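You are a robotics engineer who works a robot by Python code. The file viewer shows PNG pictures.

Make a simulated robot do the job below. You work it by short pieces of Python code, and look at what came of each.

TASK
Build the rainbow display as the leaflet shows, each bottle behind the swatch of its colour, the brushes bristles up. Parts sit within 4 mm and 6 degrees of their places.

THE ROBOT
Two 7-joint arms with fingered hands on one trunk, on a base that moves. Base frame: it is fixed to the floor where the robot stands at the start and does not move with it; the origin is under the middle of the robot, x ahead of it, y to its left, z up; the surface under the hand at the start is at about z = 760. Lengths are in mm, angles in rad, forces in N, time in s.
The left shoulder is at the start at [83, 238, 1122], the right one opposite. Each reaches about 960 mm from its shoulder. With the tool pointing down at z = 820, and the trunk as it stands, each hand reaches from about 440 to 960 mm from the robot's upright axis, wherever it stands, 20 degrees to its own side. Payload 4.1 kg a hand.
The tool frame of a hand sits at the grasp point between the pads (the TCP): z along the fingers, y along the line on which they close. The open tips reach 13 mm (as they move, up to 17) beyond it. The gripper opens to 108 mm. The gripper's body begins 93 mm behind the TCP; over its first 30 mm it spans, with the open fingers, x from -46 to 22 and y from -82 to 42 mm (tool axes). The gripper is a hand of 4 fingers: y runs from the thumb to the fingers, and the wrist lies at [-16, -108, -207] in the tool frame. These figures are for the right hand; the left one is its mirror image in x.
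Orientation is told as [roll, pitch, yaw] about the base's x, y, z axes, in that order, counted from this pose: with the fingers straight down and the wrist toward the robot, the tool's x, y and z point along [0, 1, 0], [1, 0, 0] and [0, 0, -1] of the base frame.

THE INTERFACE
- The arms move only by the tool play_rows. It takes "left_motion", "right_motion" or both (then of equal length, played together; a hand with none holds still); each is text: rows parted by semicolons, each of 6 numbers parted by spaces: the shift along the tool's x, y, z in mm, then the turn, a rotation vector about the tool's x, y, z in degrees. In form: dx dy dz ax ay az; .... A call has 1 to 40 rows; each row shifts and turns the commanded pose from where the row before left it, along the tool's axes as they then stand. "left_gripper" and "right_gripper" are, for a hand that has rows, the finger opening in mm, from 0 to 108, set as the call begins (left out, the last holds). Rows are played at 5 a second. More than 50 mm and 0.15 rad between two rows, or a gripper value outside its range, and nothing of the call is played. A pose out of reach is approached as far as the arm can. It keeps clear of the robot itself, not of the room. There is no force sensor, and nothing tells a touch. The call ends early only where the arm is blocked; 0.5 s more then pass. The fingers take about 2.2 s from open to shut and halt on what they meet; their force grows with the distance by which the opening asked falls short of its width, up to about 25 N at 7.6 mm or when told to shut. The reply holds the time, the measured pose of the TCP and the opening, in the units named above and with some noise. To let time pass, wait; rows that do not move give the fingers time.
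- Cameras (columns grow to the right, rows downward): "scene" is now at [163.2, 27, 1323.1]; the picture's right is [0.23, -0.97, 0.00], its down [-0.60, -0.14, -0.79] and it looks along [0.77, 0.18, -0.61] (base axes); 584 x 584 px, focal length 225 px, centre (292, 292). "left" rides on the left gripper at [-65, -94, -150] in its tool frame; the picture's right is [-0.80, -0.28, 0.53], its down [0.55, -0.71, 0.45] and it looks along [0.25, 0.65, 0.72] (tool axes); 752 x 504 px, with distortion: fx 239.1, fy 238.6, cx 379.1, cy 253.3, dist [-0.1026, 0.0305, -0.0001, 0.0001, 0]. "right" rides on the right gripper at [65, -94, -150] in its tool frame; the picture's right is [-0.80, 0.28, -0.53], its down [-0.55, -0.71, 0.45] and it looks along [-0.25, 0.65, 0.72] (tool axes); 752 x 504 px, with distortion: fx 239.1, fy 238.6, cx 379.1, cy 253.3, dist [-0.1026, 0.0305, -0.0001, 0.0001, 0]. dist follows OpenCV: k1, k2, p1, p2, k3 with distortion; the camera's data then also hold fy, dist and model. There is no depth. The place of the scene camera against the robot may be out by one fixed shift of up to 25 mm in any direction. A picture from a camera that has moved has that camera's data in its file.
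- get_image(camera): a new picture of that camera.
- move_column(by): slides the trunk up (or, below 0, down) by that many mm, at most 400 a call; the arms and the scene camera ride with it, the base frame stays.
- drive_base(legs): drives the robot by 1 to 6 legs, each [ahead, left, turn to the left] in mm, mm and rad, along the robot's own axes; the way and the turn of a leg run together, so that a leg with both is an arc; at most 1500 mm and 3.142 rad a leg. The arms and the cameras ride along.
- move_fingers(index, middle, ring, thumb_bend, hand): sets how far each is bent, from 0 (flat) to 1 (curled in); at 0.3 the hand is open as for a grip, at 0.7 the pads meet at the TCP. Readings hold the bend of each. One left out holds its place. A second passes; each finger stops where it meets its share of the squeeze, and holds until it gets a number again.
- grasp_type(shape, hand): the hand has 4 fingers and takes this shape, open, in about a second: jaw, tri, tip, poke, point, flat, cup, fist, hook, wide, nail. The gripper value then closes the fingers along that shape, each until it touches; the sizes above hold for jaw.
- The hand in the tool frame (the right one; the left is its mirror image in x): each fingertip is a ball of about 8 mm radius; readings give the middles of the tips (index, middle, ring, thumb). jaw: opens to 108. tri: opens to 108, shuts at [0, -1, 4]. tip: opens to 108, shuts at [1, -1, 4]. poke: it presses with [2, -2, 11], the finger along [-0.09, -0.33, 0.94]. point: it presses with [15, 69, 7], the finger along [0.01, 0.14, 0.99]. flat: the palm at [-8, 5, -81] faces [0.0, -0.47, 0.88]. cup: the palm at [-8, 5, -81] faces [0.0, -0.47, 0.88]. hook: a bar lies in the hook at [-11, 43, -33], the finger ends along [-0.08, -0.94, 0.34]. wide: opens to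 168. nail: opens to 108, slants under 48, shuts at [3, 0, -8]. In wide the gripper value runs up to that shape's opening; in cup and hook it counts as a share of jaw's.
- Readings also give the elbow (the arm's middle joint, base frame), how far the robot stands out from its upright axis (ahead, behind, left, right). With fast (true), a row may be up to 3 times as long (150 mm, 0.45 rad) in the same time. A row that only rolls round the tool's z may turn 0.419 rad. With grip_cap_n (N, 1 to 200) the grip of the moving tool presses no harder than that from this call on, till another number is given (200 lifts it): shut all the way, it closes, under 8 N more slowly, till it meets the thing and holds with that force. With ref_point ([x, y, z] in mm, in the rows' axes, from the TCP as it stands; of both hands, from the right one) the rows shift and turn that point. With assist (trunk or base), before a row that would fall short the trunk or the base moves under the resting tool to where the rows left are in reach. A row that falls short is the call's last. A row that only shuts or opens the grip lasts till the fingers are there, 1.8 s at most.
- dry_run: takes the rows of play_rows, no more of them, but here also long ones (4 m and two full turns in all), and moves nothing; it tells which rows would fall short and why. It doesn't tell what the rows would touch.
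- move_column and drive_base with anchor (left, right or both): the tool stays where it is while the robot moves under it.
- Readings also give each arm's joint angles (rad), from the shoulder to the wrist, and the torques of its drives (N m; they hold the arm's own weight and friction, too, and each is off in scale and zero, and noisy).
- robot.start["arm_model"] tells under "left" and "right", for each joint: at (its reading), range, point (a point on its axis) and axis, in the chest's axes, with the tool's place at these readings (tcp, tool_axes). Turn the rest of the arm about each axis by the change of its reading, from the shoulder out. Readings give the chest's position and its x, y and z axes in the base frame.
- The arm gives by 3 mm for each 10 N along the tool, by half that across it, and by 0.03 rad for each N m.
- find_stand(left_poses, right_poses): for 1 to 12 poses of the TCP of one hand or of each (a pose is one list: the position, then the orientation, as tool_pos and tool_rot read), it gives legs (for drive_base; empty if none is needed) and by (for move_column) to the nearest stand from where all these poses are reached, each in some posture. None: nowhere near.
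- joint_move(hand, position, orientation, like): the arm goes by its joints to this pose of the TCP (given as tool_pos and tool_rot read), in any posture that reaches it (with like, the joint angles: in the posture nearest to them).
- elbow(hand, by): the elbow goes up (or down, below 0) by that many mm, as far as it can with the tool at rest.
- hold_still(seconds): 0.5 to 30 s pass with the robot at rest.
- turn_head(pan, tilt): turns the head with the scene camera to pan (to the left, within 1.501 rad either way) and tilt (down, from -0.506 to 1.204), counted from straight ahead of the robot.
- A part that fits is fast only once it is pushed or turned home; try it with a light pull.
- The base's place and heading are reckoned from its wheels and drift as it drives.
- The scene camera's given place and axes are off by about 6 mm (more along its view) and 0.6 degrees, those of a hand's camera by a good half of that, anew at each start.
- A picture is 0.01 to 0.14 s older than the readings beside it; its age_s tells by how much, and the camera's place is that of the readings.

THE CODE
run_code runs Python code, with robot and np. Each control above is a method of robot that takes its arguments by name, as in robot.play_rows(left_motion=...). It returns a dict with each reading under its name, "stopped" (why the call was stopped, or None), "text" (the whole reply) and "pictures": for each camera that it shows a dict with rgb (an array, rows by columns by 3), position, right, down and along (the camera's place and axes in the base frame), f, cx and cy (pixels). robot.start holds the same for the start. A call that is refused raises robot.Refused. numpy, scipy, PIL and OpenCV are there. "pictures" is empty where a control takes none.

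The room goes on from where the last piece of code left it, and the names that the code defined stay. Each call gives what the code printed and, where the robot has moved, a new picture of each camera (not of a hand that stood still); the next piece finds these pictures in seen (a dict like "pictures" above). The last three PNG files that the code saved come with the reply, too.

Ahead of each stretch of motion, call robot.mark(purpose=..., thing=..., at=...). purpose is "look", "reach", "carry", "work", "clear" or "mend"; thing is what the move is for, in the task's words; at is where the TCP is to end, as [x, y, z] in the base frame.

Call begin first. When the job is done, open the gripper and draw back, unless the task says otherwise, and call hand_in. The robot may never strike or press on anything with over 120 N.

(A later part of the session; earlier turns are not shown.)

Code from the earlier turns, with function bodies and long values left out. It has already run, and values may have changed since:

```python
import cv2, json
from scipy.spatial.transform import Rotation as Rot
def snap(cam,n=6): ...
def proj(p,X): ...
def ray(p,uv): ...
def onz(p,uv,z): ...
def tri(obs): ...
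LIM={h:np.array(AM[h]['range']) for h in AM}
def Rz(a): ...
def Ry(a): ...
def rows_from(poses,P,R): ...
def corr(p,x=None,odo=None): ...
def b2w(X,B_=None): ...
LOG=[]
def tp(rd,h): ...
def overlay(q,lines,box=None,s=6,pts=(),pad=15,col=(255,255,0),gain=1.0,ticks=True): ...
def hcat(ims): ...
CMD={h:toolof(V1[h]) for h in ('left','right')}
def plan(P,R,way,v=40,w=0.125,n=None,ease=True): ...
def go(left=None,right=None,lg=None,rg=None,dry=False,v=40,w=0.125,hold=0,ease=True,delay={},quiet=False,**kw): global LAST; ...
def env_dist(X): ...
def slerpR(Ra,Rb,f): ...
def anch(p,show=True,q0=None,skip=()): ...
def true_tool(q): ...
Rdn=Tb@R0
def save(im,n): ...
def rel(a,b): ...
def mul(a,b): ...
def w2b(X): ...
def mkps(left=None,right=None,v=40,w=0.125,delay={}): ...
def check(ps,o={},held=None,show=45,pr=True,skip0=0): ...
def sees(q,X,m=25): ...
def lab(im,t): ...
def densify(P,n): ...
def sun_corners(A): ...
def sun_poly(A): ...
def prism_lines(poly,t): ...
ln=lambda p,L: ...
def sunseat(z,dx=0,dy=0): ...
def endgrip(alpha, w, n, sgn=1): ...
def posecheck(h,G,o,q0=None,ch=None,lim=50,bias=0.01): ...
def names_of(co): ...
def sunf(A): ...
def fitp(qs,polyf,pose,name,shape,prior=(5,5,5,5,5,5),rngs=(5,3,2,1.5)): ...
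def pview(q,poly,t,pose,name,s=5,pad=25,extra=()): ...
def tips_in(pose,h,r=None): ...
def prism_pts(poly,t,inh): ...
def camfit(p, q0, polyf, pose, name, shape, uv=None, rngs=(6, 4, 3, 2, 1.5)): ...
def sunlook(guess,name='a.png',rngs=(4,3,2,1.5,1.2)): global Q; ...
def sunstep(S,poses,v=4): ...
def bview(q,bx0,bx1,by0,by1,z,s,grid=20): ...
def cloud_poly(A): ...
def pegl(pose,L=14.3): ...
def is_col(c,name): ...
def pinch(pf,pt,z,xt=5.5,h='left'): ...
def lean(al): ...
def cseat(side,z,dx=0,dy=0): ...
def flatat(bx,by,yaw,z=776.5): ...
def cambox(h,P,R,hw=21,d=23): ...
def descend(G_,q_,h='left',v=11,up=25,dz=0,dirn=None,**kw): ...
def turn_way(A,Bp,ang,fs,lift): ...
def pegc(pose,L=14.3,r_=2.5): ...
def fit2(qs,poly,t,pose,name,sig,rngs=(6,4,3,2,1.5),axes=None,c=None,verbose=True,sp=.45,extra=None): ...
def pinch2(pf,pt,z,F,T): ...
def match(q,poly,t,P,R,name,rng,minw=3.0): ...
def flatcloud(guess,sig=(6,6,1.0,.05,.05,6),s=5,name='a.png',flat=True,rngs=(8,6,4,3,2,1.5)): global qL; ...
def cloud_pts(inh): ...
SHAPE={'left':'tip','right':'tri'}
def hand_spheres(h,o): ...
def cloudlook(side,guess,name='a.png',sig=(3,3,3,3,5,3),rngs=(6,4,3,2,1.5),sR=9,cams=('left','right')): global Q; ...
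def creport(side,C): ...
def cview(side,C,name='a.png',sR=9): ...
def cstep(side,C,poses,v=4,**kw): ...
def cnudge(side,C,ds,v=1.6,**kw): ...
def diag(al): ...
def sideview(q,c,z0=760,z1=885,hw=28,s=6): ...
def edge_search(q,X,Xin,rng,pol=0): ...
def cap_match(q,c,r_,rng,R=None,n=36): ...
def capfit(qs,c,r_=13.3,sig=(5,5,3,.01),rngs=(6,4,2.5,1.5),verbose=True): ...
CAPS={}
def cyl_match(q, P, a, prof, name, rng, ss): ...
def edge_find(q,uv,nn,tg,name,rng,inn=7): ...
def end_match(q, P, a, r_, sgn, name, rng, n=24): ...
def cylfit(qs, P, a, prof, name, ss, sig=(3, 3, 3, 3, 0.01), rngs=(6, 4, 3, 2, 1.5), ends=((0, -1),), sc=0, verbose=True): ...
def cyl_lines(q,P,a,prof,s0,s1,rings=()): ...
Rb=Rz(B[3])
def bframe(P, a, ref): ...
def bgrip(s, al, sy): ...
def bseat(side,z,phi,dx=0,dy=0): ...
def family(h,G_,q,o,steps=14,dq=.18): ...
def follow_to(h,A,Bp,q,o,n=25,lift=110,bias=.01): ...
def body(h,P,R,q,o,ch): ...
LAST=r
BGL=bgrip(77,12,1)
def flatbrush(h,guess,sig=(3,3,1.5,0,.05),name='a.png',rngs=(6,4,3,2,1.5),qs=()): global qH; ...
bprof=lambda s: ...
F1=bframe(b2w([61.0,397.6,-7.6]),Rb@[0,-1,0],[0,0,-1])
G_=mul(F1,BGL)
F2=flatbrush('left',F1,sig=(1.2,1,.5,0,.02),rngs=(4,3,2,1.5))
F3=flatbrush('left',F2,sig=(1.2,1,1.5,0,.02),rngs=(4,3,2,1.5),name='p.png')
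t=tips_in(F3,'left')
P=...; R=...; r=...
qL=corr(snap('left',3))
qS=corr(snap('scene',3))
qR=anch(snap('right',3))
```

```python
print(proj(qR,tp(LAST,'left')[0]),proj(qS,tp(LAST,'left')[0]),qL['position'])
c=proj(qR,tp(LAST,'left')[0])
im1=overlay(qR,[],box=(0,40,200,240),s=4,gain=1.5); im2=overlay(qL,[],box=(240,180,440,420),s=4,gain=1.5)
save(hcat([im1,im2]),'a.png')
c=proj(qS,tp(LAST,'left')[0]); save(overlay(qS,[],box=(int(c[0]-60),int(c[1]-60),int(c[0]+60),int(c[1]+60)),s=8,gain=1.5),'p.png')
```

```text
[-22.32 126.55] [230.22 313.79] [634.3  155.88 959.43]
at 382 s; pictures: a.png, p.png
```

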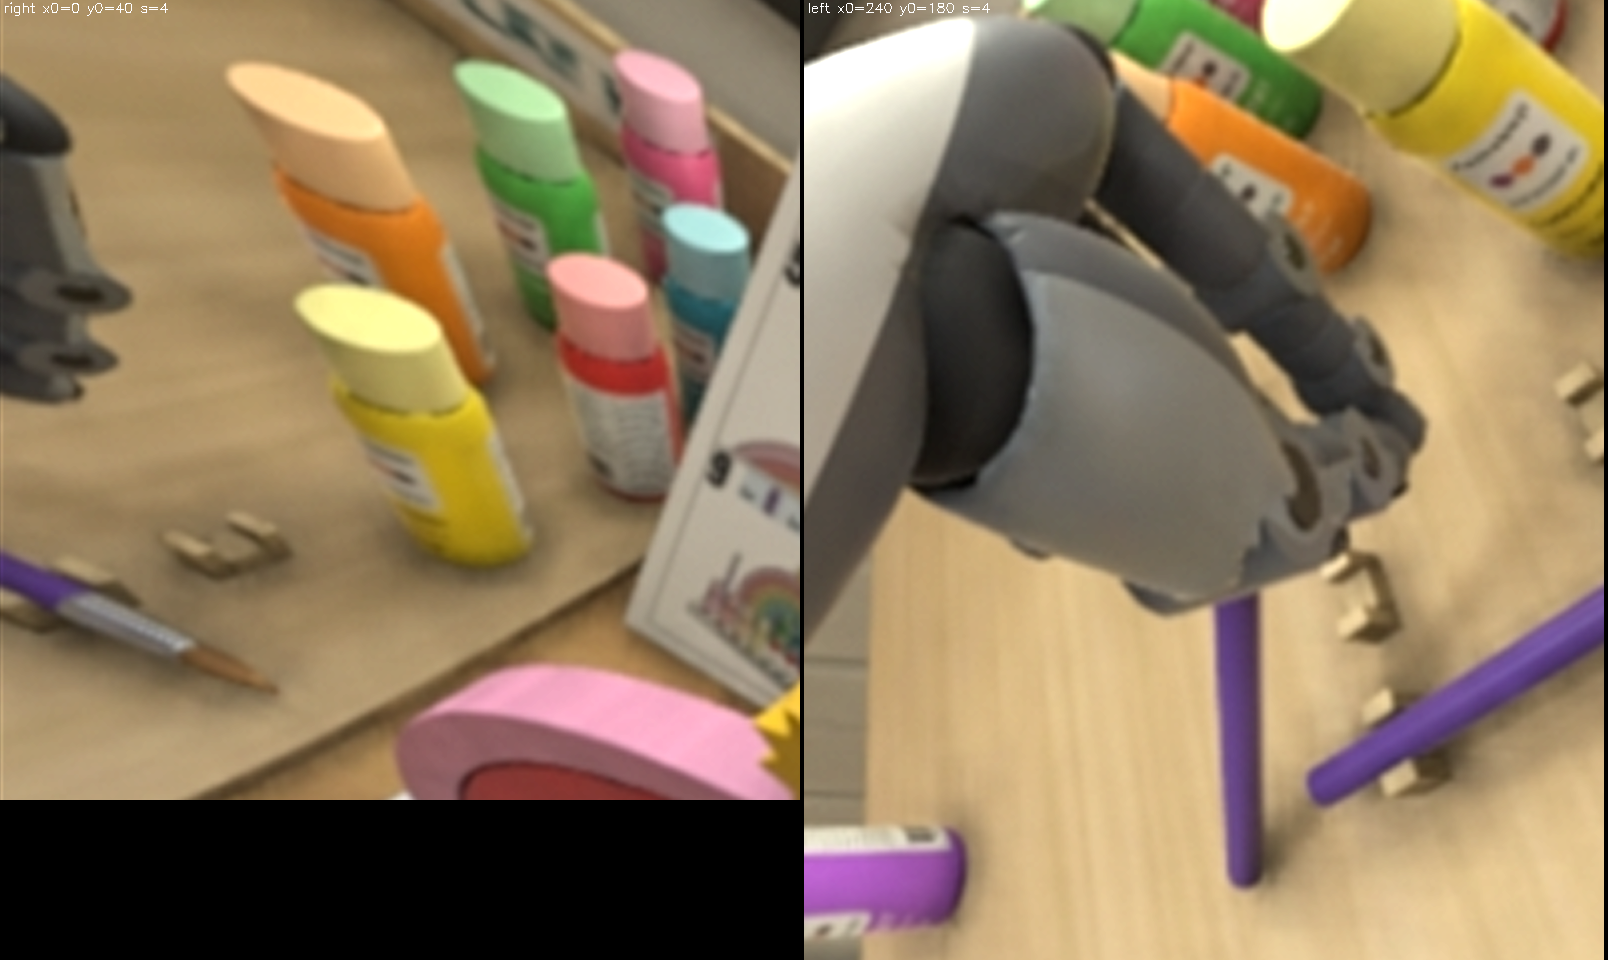

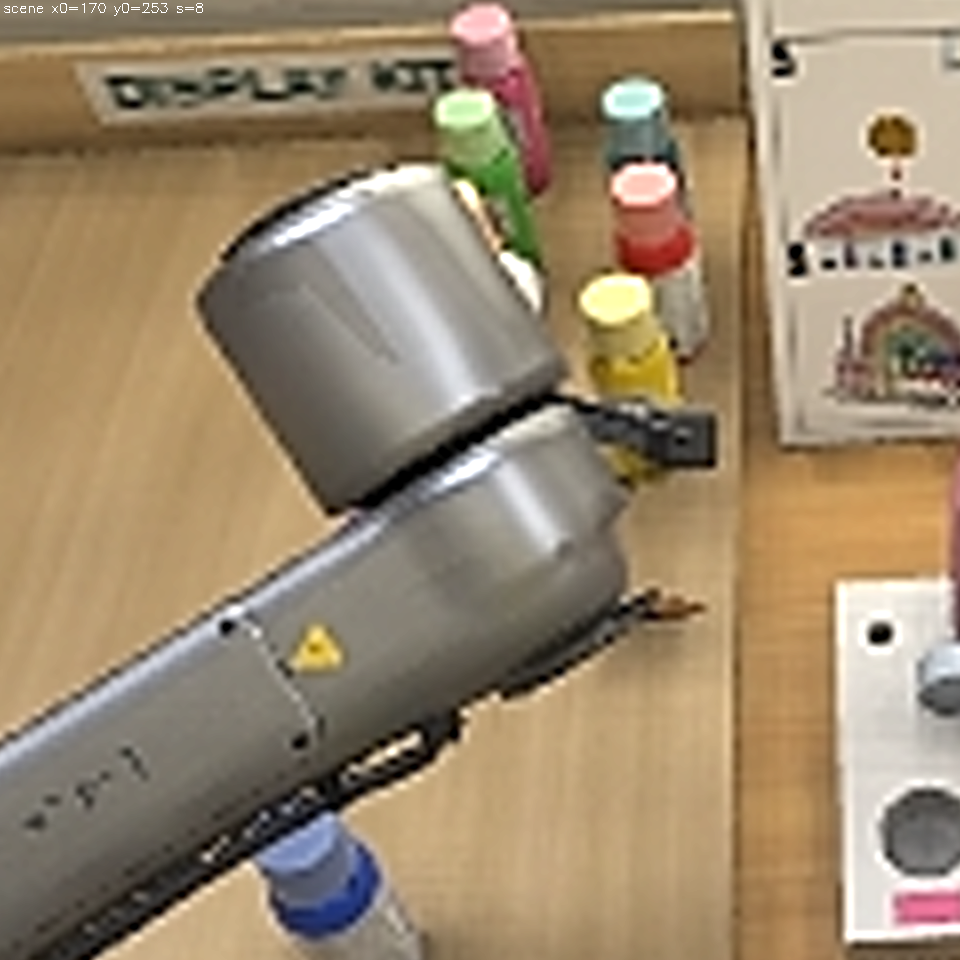

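```python
import inspect
pL=snap('left',4); pR=snap('right',3); pS=snap('scene',4)
from PIL import Image
Image.fromarray(np.clip(pL['rgb'],0,255).astype('uint8')).resize((1504,1008),Image.BICUBIC).save('a.png')
Image.fromarray(np.clip(pS['rgb'],0,255).astype('uint8')).resize((1168,1168),Image.BICUBIC).save('b.png')
Image.fromarray(np.clip(pR['rgb'],0,255).astype('uint8')).resize((1504,1008),Image.BICUBIC).save('c.png')
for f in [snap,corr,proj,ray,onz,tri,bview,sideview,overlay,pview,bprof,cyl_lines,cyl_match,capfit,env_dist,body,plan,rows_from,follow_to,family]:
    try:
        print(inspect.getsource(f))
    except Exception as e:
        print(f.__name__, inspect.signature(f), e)
```

```text
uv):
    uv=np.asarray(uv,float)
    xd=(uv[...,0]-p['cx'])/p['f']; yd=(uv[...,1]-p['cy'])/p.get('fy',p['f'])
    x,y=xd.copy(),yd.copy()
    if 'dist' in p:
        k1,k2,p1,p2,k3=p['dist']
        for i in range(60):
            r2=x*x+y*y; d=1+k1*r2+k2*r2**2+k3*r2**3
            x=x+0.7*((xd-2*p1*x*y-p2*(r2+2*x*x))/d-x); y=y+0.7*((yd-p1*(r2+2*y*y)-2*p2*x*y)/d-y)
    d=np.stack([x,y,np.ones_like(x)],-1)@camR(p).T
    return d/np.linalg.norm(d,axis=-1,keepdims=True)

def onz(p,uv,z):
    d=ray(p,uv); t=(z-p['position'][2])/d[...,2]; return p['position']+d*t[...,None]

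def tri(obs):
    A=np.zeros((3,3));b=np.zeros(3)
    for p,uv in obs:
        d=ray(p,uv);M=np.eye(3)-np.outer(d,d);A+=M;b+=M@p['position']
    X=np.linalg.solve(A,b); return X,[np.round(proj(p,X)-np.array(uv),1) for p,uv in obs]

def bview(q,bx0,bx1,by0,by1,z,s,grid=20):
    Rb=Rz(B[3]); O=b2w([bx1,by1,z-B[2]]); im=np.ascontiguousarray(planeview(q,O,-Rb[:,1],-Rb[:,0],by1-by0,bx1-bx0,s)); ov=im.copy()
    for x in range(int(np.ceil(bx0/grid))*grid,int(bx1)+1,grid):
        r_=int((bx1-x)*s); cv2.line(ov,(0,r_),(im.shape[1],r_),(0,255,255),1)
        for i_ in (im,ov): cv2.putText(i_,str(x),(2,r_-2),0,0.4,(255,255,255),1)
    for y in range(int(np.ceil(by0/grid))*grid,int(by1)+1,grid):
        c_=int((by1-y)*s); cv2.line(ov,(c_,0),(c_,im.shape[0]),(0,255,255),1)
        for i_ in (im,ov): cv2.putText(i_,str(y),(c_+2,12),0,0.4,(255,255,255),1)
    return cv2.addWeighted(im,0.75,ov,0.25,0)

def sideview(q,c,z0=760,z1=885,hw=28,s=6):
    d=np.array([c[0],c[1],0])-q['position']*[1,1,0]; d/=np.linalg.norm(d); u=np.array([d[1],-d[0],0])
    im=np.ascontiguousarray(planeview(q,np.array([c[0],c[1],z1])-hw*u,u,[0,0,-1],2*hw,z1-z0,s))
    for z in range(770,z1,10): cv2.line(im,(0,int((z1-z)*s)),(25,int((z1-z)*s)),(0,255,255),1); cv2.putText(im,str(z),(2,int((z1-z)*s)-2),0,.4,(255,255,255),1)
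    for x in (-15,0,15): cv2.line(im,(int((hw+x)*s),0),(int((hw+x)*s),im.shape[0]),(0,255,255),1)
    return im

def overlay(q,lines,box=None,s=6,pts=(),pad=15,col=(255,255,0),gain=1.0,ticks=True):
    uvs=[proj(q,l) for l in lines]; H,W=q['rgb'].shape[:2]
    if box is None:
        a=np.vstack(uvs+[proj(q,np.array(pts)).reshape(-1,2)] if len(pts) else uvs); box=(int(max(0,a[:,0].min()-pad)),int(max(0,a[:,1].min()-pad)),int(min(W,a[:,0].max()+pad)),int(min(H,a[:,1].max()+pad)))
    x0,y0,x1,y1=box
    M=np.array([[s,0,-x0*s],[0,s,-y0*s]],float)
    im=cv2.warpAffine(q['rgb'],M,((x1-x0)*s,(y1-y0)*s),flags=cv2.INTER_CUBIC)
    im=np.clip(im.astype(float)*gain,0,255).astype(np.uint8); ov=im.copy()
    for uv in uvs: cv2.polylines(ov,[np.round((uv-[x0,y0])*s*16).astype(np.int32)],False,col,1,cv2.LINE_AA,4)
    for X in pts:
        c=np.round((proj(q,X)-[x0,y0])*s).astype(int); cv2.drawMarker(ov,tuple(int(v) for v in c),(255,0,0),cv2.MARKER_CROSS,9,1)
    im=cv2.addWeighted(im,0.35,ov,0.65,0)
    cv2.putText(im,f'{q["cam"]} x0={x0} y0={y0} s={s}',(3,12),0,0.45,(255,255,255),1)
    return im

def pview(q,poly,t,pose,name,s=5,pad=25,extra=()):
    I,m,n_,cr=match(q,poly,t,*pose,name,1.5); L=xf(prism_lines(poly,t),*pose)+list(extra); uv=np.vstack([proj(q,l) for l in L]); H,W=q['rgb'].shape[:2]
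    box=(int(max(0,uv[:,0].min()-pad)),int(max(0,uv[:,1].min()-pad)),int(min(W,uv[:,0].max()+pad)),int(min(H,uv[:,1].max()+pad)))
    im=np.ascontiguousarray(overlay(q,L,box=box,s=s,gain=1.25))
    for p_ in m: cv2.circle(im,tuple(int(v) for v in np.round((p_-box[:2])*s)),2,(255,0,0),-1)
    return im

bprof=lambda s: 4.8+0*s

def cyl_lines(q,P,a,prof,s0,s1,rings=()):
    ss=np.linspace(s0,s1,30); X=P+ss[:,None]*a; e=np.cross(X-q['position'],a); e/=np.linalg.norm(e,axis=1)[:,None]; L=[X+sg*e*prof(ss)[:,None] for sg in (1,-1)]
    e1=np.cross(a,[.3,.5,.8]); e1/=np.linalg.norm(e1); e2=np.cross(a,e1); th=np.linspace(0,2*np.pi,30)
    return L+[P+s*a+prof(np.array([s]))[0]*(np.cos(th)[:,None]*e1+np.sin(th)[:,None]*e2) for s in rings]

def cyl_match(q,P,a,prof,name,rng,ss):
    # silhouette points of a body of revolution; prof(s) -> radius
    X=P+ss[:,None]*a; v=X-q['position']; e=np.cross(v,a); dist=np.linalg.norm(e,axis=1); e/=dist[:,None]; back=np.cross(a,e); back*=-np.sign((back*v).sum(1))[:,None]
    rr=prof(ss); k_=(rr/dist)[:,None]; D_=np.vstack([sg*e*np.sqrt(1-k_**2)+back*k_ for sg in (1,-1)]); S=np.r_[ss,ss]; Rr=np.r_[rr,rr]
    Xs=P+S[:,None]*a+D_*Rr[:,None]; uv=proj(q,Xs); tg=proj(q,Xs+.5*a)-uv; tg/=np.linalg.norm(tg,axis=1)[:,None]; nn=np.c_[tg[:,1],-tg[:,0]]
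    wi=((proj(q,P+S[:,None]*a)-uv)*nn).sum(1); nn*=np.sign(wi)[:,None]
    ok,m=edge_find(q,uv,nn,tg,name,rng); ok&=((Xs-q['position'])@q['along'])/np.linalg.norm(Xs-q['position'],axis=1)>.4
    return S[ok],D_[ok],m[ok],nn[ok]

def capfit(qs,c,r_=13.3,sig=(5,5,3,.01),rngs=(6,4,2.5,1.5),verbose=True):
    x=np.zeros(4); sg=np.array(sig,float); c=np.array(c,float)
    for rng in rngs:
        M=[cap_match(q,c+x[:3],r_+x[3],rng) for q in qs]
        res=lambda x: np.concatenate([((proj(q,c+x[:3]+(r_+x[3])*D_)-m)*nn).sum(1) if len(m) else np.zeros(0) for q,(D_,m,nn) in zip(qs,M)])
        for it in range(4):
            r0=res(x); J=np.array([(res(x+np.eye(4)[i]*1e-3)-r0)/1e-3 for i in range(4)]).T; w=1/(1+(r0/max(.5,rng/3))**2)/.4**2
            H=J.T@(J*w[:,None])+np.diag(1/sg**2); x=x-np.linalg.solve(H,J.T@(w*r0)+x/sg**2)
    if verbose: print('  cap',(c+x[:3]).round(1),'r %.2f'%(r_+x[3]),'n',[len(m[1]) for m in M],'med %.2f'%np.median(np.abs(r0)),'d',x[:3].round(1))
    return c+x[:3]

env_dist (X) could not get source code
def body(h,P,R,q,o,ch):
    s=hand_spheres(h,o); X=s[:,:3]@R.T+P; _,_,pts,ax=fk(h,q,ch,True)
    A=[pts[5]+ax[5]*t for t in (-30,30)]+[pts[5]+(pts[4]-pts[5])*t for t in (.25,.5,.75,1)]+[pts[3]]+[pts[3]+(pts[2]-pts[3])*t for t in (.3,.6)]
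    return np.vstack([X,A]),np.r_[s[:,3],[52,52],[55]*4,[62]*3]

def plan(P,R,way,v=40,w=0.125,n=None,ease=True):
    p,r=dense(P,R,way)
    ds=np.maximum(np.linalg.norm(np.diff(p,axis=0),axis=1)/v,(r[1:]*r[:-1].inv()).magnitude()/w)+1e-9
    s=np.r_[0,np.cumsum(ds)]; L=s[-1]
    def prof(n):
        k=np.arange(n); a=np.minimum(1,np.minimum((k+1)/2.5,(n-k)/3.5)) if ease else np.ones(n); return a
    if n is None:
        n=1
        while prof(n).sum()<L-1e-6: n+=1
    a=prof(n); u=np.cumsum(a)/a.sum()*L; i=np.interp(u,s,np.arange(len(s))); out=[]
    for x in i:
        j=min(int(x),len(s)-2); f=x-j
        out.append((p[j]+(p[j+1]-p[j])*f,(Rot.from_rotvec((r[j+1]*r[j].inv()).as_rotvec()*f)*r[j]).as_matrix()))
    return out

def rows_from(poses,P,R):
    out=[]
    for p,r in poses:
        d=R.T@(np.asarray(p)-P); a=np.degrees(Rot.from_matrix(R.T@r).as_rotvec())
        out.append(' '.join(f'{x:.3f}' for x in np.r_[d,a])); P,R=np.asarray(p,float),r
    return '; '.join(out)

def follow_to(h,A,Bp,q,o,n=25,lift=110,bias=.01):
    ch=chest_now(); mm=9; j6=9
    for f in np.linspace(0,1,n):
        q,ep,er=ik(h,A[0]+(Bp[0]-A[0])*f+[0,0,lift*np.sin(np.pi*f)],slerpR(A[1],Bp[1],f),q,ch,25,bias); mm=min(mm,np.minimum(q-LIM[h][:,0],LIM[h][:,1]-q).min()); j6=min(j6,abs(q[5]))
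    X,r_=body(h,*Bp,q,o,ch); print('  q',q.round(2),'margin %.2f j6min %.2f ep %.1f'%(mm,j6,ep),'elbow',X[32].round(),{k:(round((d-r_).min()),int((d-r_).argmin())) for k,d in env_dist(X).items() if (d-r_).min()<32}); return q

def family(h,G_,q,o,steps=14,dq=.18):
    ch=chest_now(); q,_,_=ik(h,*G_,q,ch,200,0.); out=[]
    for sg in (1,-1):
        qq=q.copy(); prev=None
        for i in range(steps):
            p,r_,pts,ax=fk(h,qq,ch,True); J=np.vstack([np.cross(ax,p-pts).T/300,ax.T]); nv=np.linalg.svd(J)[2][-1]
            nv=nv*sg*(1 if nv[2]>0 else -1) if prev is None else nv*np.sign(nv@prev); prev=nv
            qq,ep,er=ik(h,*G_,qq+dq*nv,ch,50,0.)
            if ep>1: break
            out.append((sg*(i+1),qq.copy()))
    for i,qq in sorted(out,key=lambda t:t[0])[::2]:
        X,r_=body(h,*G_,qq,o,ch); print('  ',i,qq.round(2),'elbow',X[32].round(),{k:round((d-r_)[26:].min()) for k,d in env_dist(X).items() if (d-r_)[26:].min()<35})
at 382 s; pictures: a.png, b.png, c.png
```

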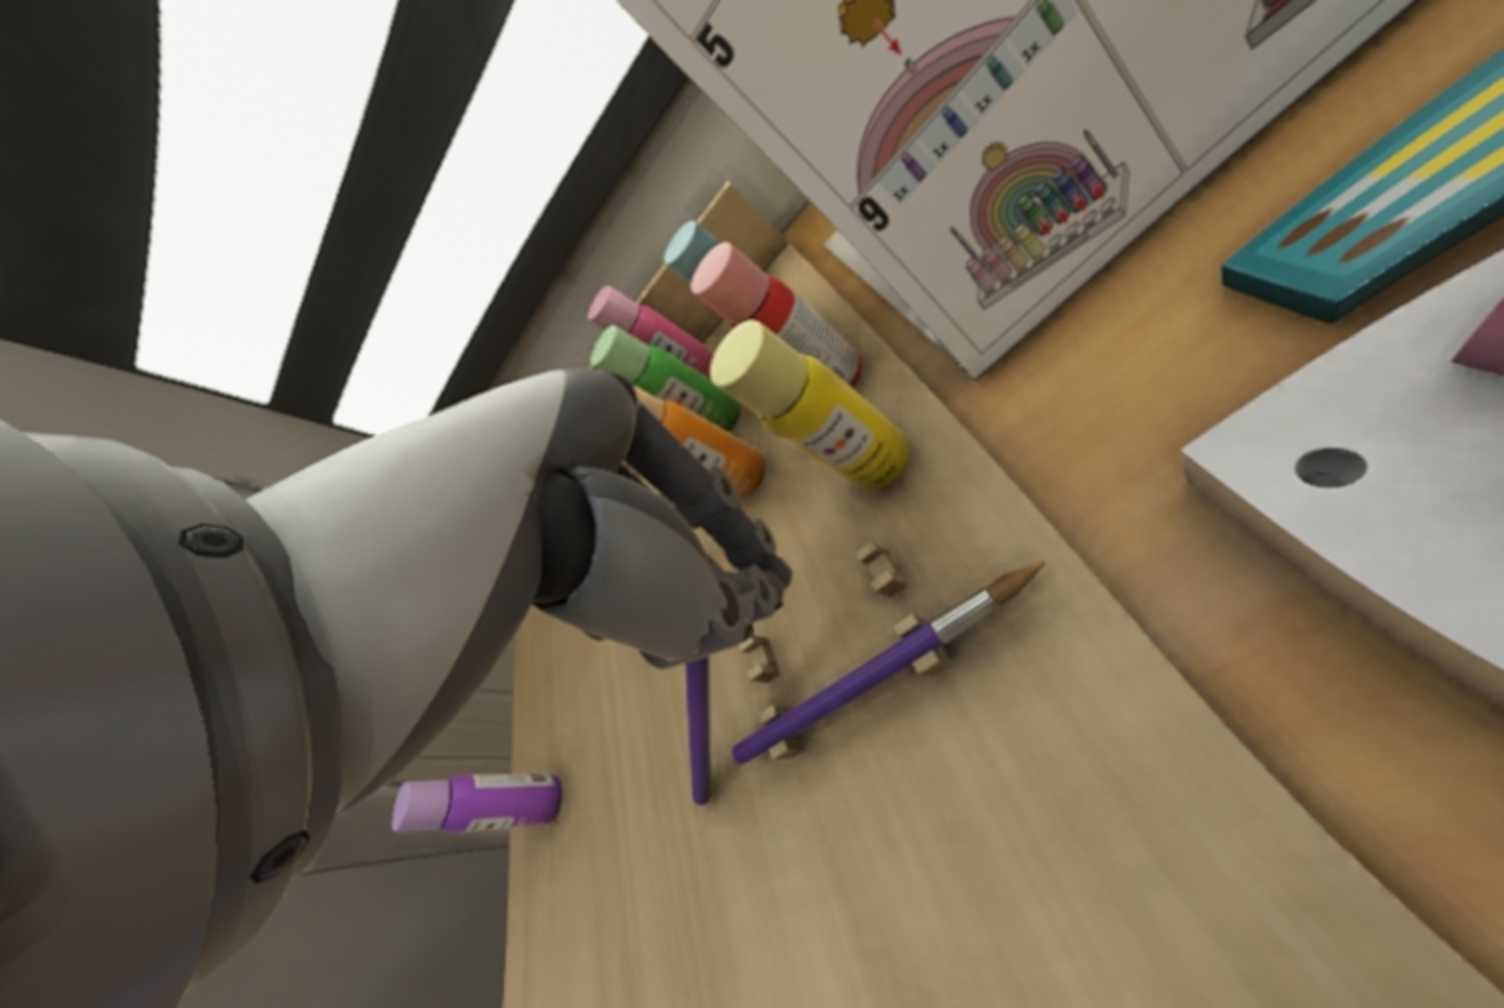

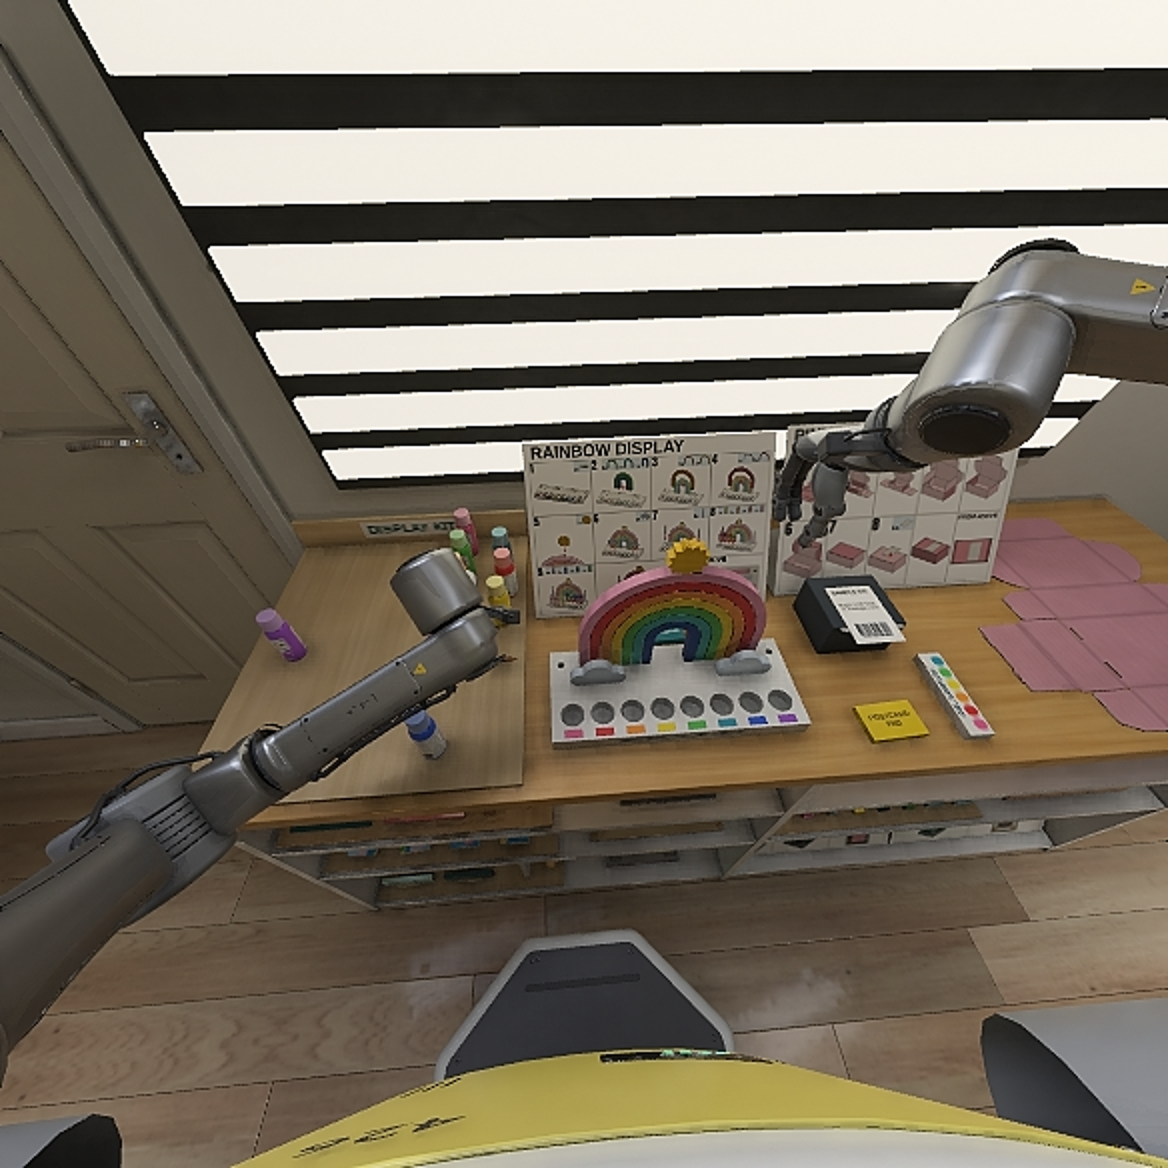

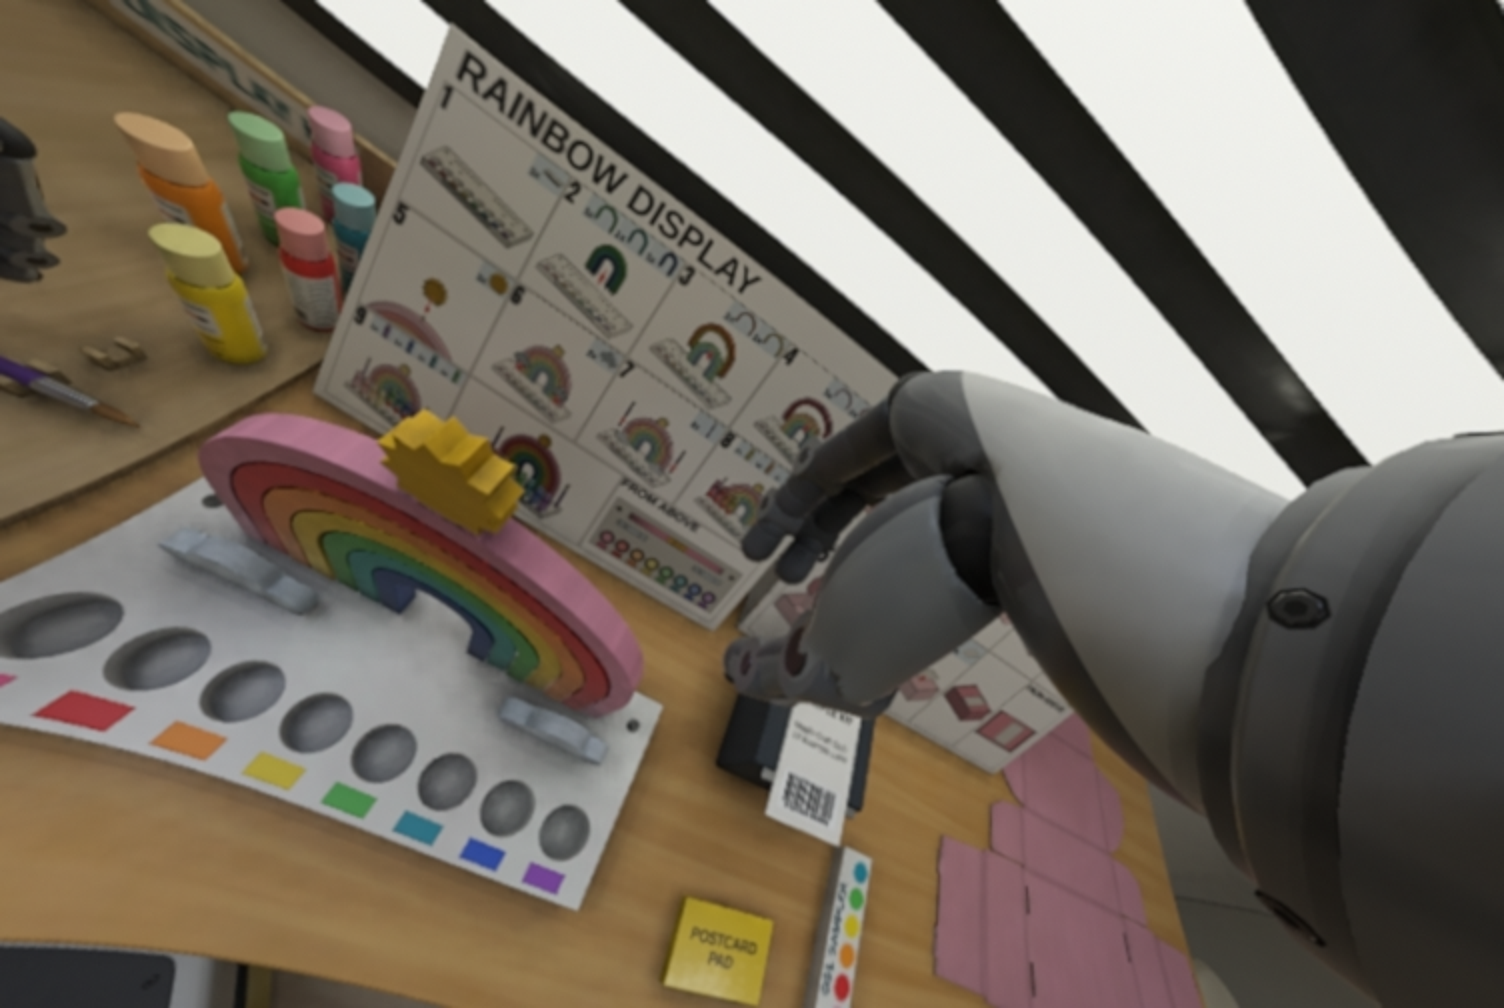

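```python
qL=corr(pL); qR=corr(pR); qS=corr(pS)
print('cam board',w2b(qL['position']))
for uv in [(350,401),(349.5,380),(349,355),(348,332)]:
    X=onz(qL,uv,774.3); print(uv,w2b(X).round(1),'dist',np.linalg.norm(X-qL['position']).round(1))
im=qL['rgb'].astype(float)
# width of the purple band by rows
for v in range(332,402,6):
    row=im[v-1:v+2,335:365].mean(0); pur=(row[:,2]-row[:,1]); lo=np.r_[pur[:5],pur[-5:]].mean(); hi=pur.max(); f=np.clip((pur-lo)/(hi-lo),0,1)
    g=row[:,1]; gl=np.r_[g[:5],g[-5:]].mean(); f2=np.clip((gl-g)/(gl-g.min()),0,1)
    c=(f*np.arange(335,365)).sum()/f.sum(); w=f.sum()
    a=np.arccos(ray(qL,(c-w/2,v))@ray(qL,(c+w/2,v))); X=onz(qL,(c,v),774.3)
    print(v,'c %.1f w %.1f w2 %.1f'%(c,w,f2.sum()),'-> dist if D=9.6: %.0f'%(9.6/a),'mat dist %.0f'%np.linalg.norm(X-qL['position']))
save(overlay(qL,[np.array([b2w([0,0,0]),b2w([0,0,1])])],box=(290,280,420,420),s=8,gain=1.5),'a.png')
```

```text
cam board [-39.24 230.05 170.23]
(350, 401) [ 14.4 441.2 -14.9] dist 285.9
(349.5, 380) [ 33.9 435.3 -14.9] dist 285.9
(349, 355) [ 58.6 427.7 -14.9] dist 288.0
(348, 332) [ 83.7 421.1 -14.9] dist 293.1
332 c 346.9 w 10.5 w2 11.5 -> dist if D=9.6: 230 mat dist 295
338 c 347.9 w 10.1 w2 10.9 -> dist if D=9.6: 241 mat dist 292
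344 c 348.0 w 9.9 w2 10.7 -> dist if D=9.6: 248 mat dist 291
350 c 348.2 w 9.8 w2 10.4 -> dist if D=9.6: 251 mat dist 290
356 c 348.4 w 9.7 w2 10.1 -> dist if D=9.6: 257 mat dist 289
362 c 348.6 w 9.2 w2 9.9 -> dist if D=9.6: 273 mat dist 288
368 c 348.8 w 8.9 w2 10.0 -> dist if D=9.6: 282 mat dist 287
374 c 349.3 w 8.8 w2 10.0 -> dist if D=9.6: 289 mat dist 286
380 c 349.7 w 8.8 w2 10.0 -> dist if D=9.6: 291 mat dist 286
386 c 350.4 w 8.6 w2 11.6 -> dist if D=9.6: 301 mat dist 285
392 c 350.8 w 8.7 w2 12.7 -> dist if D=9.6: 298 mat dist 284
398 c 350.9 w 8.5 w2 11.1 -> dist if D=9.6: 310 mat dist 285
at 382 s; pictures: a.png
```

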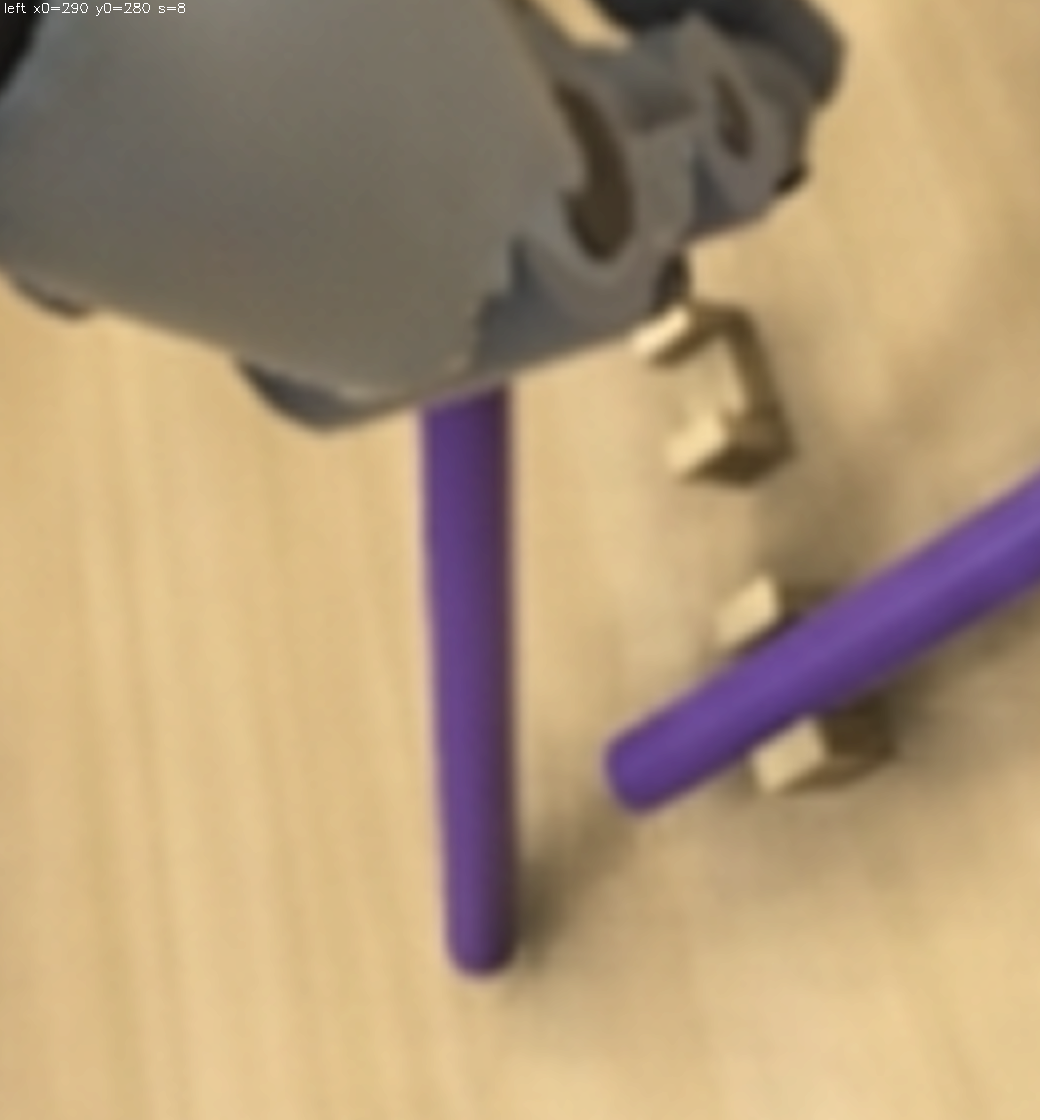

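```python
P0=onz(qL,(350.5,399),774); 
for d1 in (210,230,250):
    P1=qL['position']+d1*ray(qL,(348,332)); a0=(P1-P0)/np.linalg.norm(P1-P0)
    P_,a_=cylfit([qL],P0,a0,bprof,'brush',np.arange(5,78,2.5),sig=(1.,1,12,0,.3),rngs=(4,3,2,1.5),sc=0)
    print(w2b(P_).round(1),(Rb.T@a_).round(3),[w2b(P_+s*a_).round().tolist() for s in (80,114,138,160)])
T=true_tool(qL); print('tool',w2b(T[0]).round(1)); print((Rb.T@T[1]).round(2))
print('tips',np.array(LAST['left_fingertips']).round(1), LAST['left_finger bends'] if 'left_finger bends' in LAST else [k for k in LAST if 'left' in k])
print('brush in tool',[((P_+s*a_-T[0])@T[1]).round().tolist() for s in (80,100,114,138,160)])
save(hcat([overlay(qL,cyl_lines(qL,P_,a_,bprof,0,160,(0,114,138,160)),box=(290,220,420,420),s=5,gain=1.5),overlay(qR,cyl_lines(qR,P_,a_,bprof,100,160,(114,138,160)),box=(0,30,100,230),s=5,gain=1.7)]),'a.png')
```

```text
brush n [63] med 0.19 d [-0.5 -2.2  0.2] [-1. 10.] dr -1.15 sd [0.58 0.18 0.87] [0.23 4.06]
[ 17.  441.4 -13.7] [ 0.17 -0.79  0.59] [[31.0, 379.0, 34.0], [37.0, 352.0, 54.0], [41.0, 333.0, 68.0], [45.0, 316.0, 81.0]]
  brush n [59] med 0.11 d [-0.8 -1.2  0.6] [ 0.1 -1.2] dr -0.67 sd [0.7  0.25 0.77] [0.3  6.59]
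[ 17.2 440.7 -14.3] [ 0.51 -0.71  0.47] [[58.0, 383.0, 24.0], [76.0, 359.0, 40.0], [88.0, 342.0, 51.0], [99.0, 326.0, 61.0]]
  brush n [58] med 0.12 d [-0.4 -0.7  0.4] [ 0.8 -2.4] dr -0.48 sd [0.83 0.23 0.62] [0.21 8.6 ]
[ 16.7 440.5 -14.7] [ 0.7  -0.61  0.36] [[73.0, 392.0, 14.0], [97.0, 371.0, 27.0], [114.0, 356.0, 35.0], [129.0, 343.0, 43.0]]
tool [ 55.1 324.2  38.8]
[[-0.    1.   -0.  ]
 [ 0.98  0.    0.21]
 [ 0.21 -0.   -0.98]]
tips [[ -9.5   7.    4.7]
 [ 10.1  -3.6  -2. ]
 [ 26.3  -4.2 -71. ]
 [ -3.1   1.   -0.8]] ['left_tool_pos', 'left_tool_rot', 'left_width', 'left_shape', 'left_bend', 'left_fingertips', 'left_joint angles', 'left_joint torques', 'left_elbow', "left joints allow a turn about the tool's z of", 'trunk travel left (down, up)']
brush in tool [[61.0, 18.0, 38.0], [50.0, 32.0, 29.0], [43.0, 42.0, 22.0], [30.0, 59.0, 10.0], [19.0, 74.0, -0.0]]
at 382 s; pictures: a.png
```

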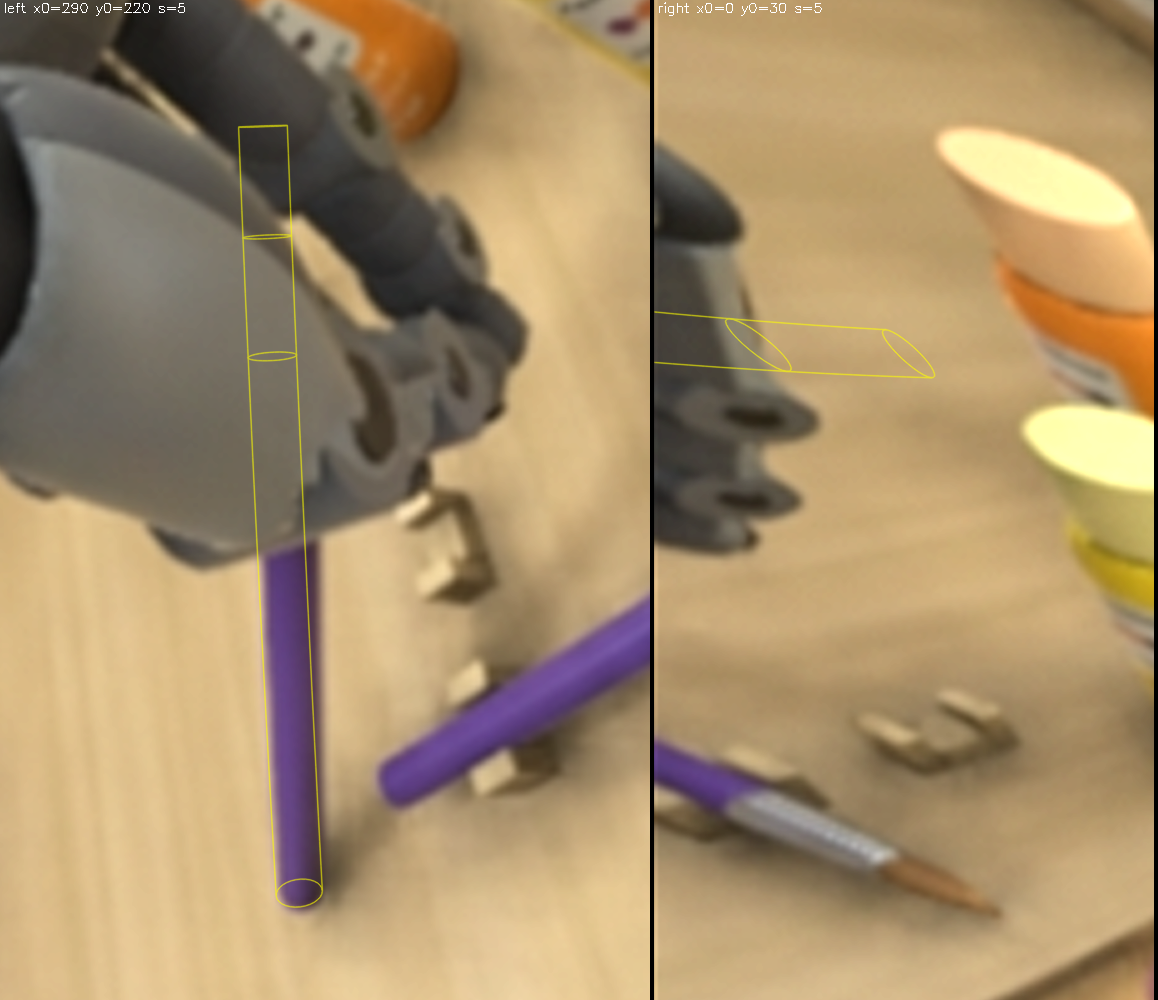

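```python
print(CMD['left'][0], T[0], SHAPE, Rdn)
BUTT=np.array([17,441.])
def swing(th,r,z,psi,lean):
    P=b2w([BUTT[0]+r*np.sin(np.radians(th)),BUTT[1]-r*np.cos(np.radians(th)),0]); P[2]=z
    return P,Rb@Rz(np.radians(psi))@Rb.T@slerpR(R_nolean,CMD['left'][1],lean/12)
```

```text
[739.35 238.39 828.04] [738.95 238.42 828.03] {'left': 'tri', 'right': 'tri'} [[ 0.12  0.99  0.  ]
 [ 0.99 -0.12  0.  ]
 [ 0.    0.   -1.  ]]
at 382 s; pictures: none, as the robot has not moved
```

```python
def swing(th,r,z,psi,lean):
    P=b2w([BUTT[0]+r*np.sin(np.radians(th)),BUTT[1]-r*np.cos(np.radians(th)),0]); P[2]=z
    return P,Rz(psi)@Rdn@Ry(lean)
print(np.degrees(Rot.from_matrix(swing(18,123,828,0,12)[1]@CMD['left'][1].T).as_rotvec()), swing(18,123,828,0,12)[0]-CMD['left'][0])
W1=[swing(30,117,822,25,10),swing(50,112,812,50,6)]
W2=[swing(68,110,800,72,2),swing(78,108,787,80,0)]
ps=mkps(left=W1+W2,v=14,w=.09); check(ps,{'left':12},show=60); go(left=W1+W2,v=14,w=.09,dry=True)
print(w2b(W2[-1][0]))
for w_ in W1+W2: posecheck('left',w_,20,lim=60)
```

```text
[0.21 0.01 0.2 ] [-0.55 -0.09 -0.04]
18 clear: {'left-blue': (-3, 17, 31), 'left-orange': (30, 8, 3), 'left-yellow': (24, 0, 2), 'left-table': (7, 17, 0), 'left-brushN': (34, 0, 15)} {'left': (0.05, 'j', 6, 'row', 14)} {'left': [0.63, 0.19, -0.47, 1.28, -0.17, -1.94, 1.8]}
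18 rows: every row is in reach
[122.64 418.55  -2.2 ]
  q [ 0.56  0.37 -0.77  1.76 -0.   -1.83  1.18] ep 0.0 elbow [461. 448. 926.] {'blue': (31, 30), 'orange': (37, 2), 'yellow': (43, 3), 'table': (41, 0), 'brushN': (37, 15)}
  q [ 0.6   0.28 -0.64  1.54 -0.08 -1.91  1.44] ep 0.0 elbow [470. 410. 927.] {'blue': (13, 31), 'orange': (33, 3), 'yellow': (40, 18), 'table': (31, 0), 'brushN': (59, 16)}
  q [ 0.63  0.21 -0.52  1.35 -0.14 -1.95  1.7 ] ep 0.0 elbow [478. 384. 931.] {'blue': (2, 31), 'orange': (38, 18), 'yellow': (54, 19), 'table': (20, 0)}
  q [ 0.63  0.19 -0.48  1.28 -0.16 -1.94  1.8 ] ep 0.0 elbow [478. 380. 931.] {'blue': (-2, 31), 'orange': (33, 19), 'yellow': (57, 27), 'table': (7, 0)}
at 382 s; pictures: scene
```

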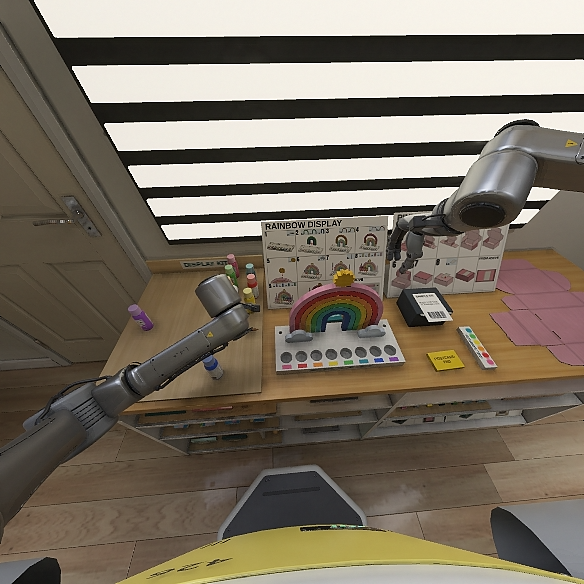

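```python
q0=np.array(LAST['left_joint angles']); print(q0.round(2),LAST['left_elbow'],LIM['left'].round(2).tolist())
print('now'); family('left',CMD['left'],q0,12)
print('end'); family('left',W2[-1],np.array([0.63,0.19,-0.48,1.28,-0.16,-1.94,1.8]),20)
```

```text
[ 0.53  0.5  -0.85  1.94  0.09 -1.66  0.93] [450.9, 498.8, 934.4] [[-1.15, 2.97], [-0.4, 2.57], [-2.57, 2.57], [0.03, 2.51], [-2.86, 2.86], [-2.01, 2.01], [-3.0, 3.0]]
now
   -14 [ 1.68  0.69 -2.37  2.02  0.5  -1.01  2.21] elbow [ 609.  441. 1297.] {}
   -12 [ 1.53  0.78 -2.15  2.03  0.5  -1.14  2.02] elbow [ 602.  485. 1253.] {}
   -10 [ 1.35  0.83 -1.93  2.03  0.48 -1.25  1.84] elbow [ 589.  518. 1203.] {}
   -8 [ 1.16  0.85 -1.69  2.02  0.45 -1.36  1.68] elbow [ 570.  540. 1150.] {}
   -6 [ 0.98  0.82 -1.46  2.01  0.39 -1.45  1.5 ] elbow [ 547.  550. 1095.] {}
   -4 [ 0.81  0.75 -1.24  1.99  0.32 -1.53  1.32] elbow [ 518.  546. 1038.] {}
   -2 [ 0.66  0.64 -1.03  1.97  0.22 -1.6   1.13] elbow [487. 529. 984.] {}
   1 [ 0.48  0.43 -0.76  1.92  0.04 -1.65  0.82] elbow [436. 476. 916.] {}
   3 [ 0.4   0.26 -0.59  1.89 -0.1  -1.65  0.61] elbow [403. 426. 884.] {'blue': 29}
   5 [ 0.34  0.08 -0.43  1.85 -0.25 -1.62  0.4 ] elbow [374. 368. 867.] {'blue': 27}
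   7 [ 0.31 -0.11 -0.27  1.82 -0.39 -1.56  0.19] elbow [350. 304. 865.] {}
   9 [ 0.31 -0.3  -0.1   1.8  -0.52 -1.47 -0.01] elbow [333. 241. 878.] {}
   11 [ 0.32 -0.38 -0.01  1.79 -0.57 -1.43 -0.09] elbow [328. 213. 888.] {}
   13 [ 0.32 -0.38 -0.01  1.79 -0.57 -1.43 -0.09] elbow [328. 213. 888.] {}
end
   -14 [ 1.38  0.66 -1.92  1.54  1.18 -1.44  2.71] elbow [ 608.  455. 1192.] {}
   -12 [ 1.23  0.68 -1.69  1.53  1.04 -1.6   2.64] elbow [ 594.  477. 1147.] {}
   -10 [ 1.08  0.67 -1.46  1.51  0.88 -1.73  2.54] elbow [ 577.  487. 1100.] {}
   -8 [ 0.94  0.61 -1.24  1.47  0.7  -1.84  2.41] elbow [ 556.  485. 1053.] {}
   -6 [ 0.83  0.53 -1.03  1.43  0.5  -1.92  2.27] elbow [ 535.  471. 1011.] {}
   -4 [ 0.74  0.43 -0.84  1.39  0.29 -1.96  2.12] elbow [514. 447. 976.] {}
   -2 [ 0.68  0.32 -0.66  1.33  0.07 -1.97  1.95] elbow [495. 416. 949.] {'blue': 26}
   1 [ 0.62  0.13 -0.38  1.26 -0.27 -1.91  1.73] elbow [471. 361. 925.] {'blue': -11}
   3 [ 0.61  0.01 -0.19  1.21 -0.5  -1.84  1.59] elbow [458. 321. 920.] {'blue': -17}
   5 [ 0.62 -0.12  0.02  1.17 -0.71 -1.74  1.48] elbow [449. 280. 923.] {'blue': -3}
   7 [ 0.66 -0.24  0.25  1.15 -0.92 -1.63  1.39] elbow [443. 242. 933.] {'blue': 24}
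   9 [ 0.72 -0.34  0.49  1.13 -1.11 -1.51  1.32] elbow [441. 206. 951.] {}
at 382 s; pictures: none, as the robot has not moved
```

```python
robot.mark(purpose='mend',thing='brush',at=[float(x) for x in W2[-1][0]])
r=robot.elbow(hand='left',by=130); LAST=r; LOG.append(r); print(r['left_elbow'],np.round(r['left_joint angles'],2),tp(r,'left')[0]-CMD['left'][0], r['stopped'])
ps=mkps(left=W1+W2,v=14,w=.09); check(ps,{'left':12},show=60)
```

```text
[531.2, 550.1, 1064.7] [ 0.9   0.78 -1.36  2.01  0.35 -1.51  1.43] [-0.55 -1.69 -1.34] None
18 clear: {'left-orange': (30, 8, 3), 'left-yellow': (24, 0, 2), 'left-table': (7, 17, 0), 'left-brushN': (34, 0, 15)} {'left': (0.08, 'j', 6, 'row', 15)} {'left': [0.84, 0.54, -1.05, 1.44, 0.52, -1.92, 2.29]}
at 384 s; pictures: scene
```

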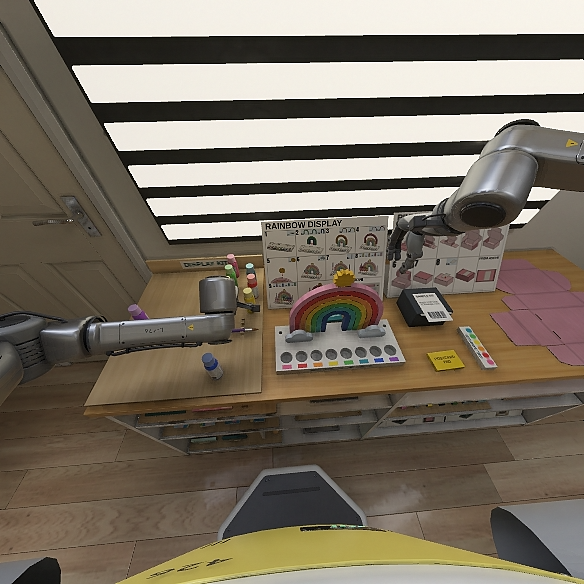

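```python
r=go(left=W1,v=14,w=.09)
qL=corr(snap('left',3)); print(np.array(r['left_fingertips']).round(1))
save(cv2.resize(qL['rgb'],None,fx=2,fy=2,interpolation=cv2.INTER_CUBIC),'a.png')
```

```text
left t 386.4 pos [793.  276.8 812.1] err [ 1.53 -0.65  0.1 ] rot err [-0.03  0.13  0.31] w 0.0 elbow [535.4, 488.0, 1025.9] q [ 0.86  0.59 -1.13  1.67  0.46 -1.87  1.93]
[[-10.5   7.3   5.6]
 [ 11.4  -7.5  -3.1]
 [ 26.3  -4.2 -71. ]
 [ -3.1   2.7   0.5]]
at 386 s; pictures: scene, left, a.png
```

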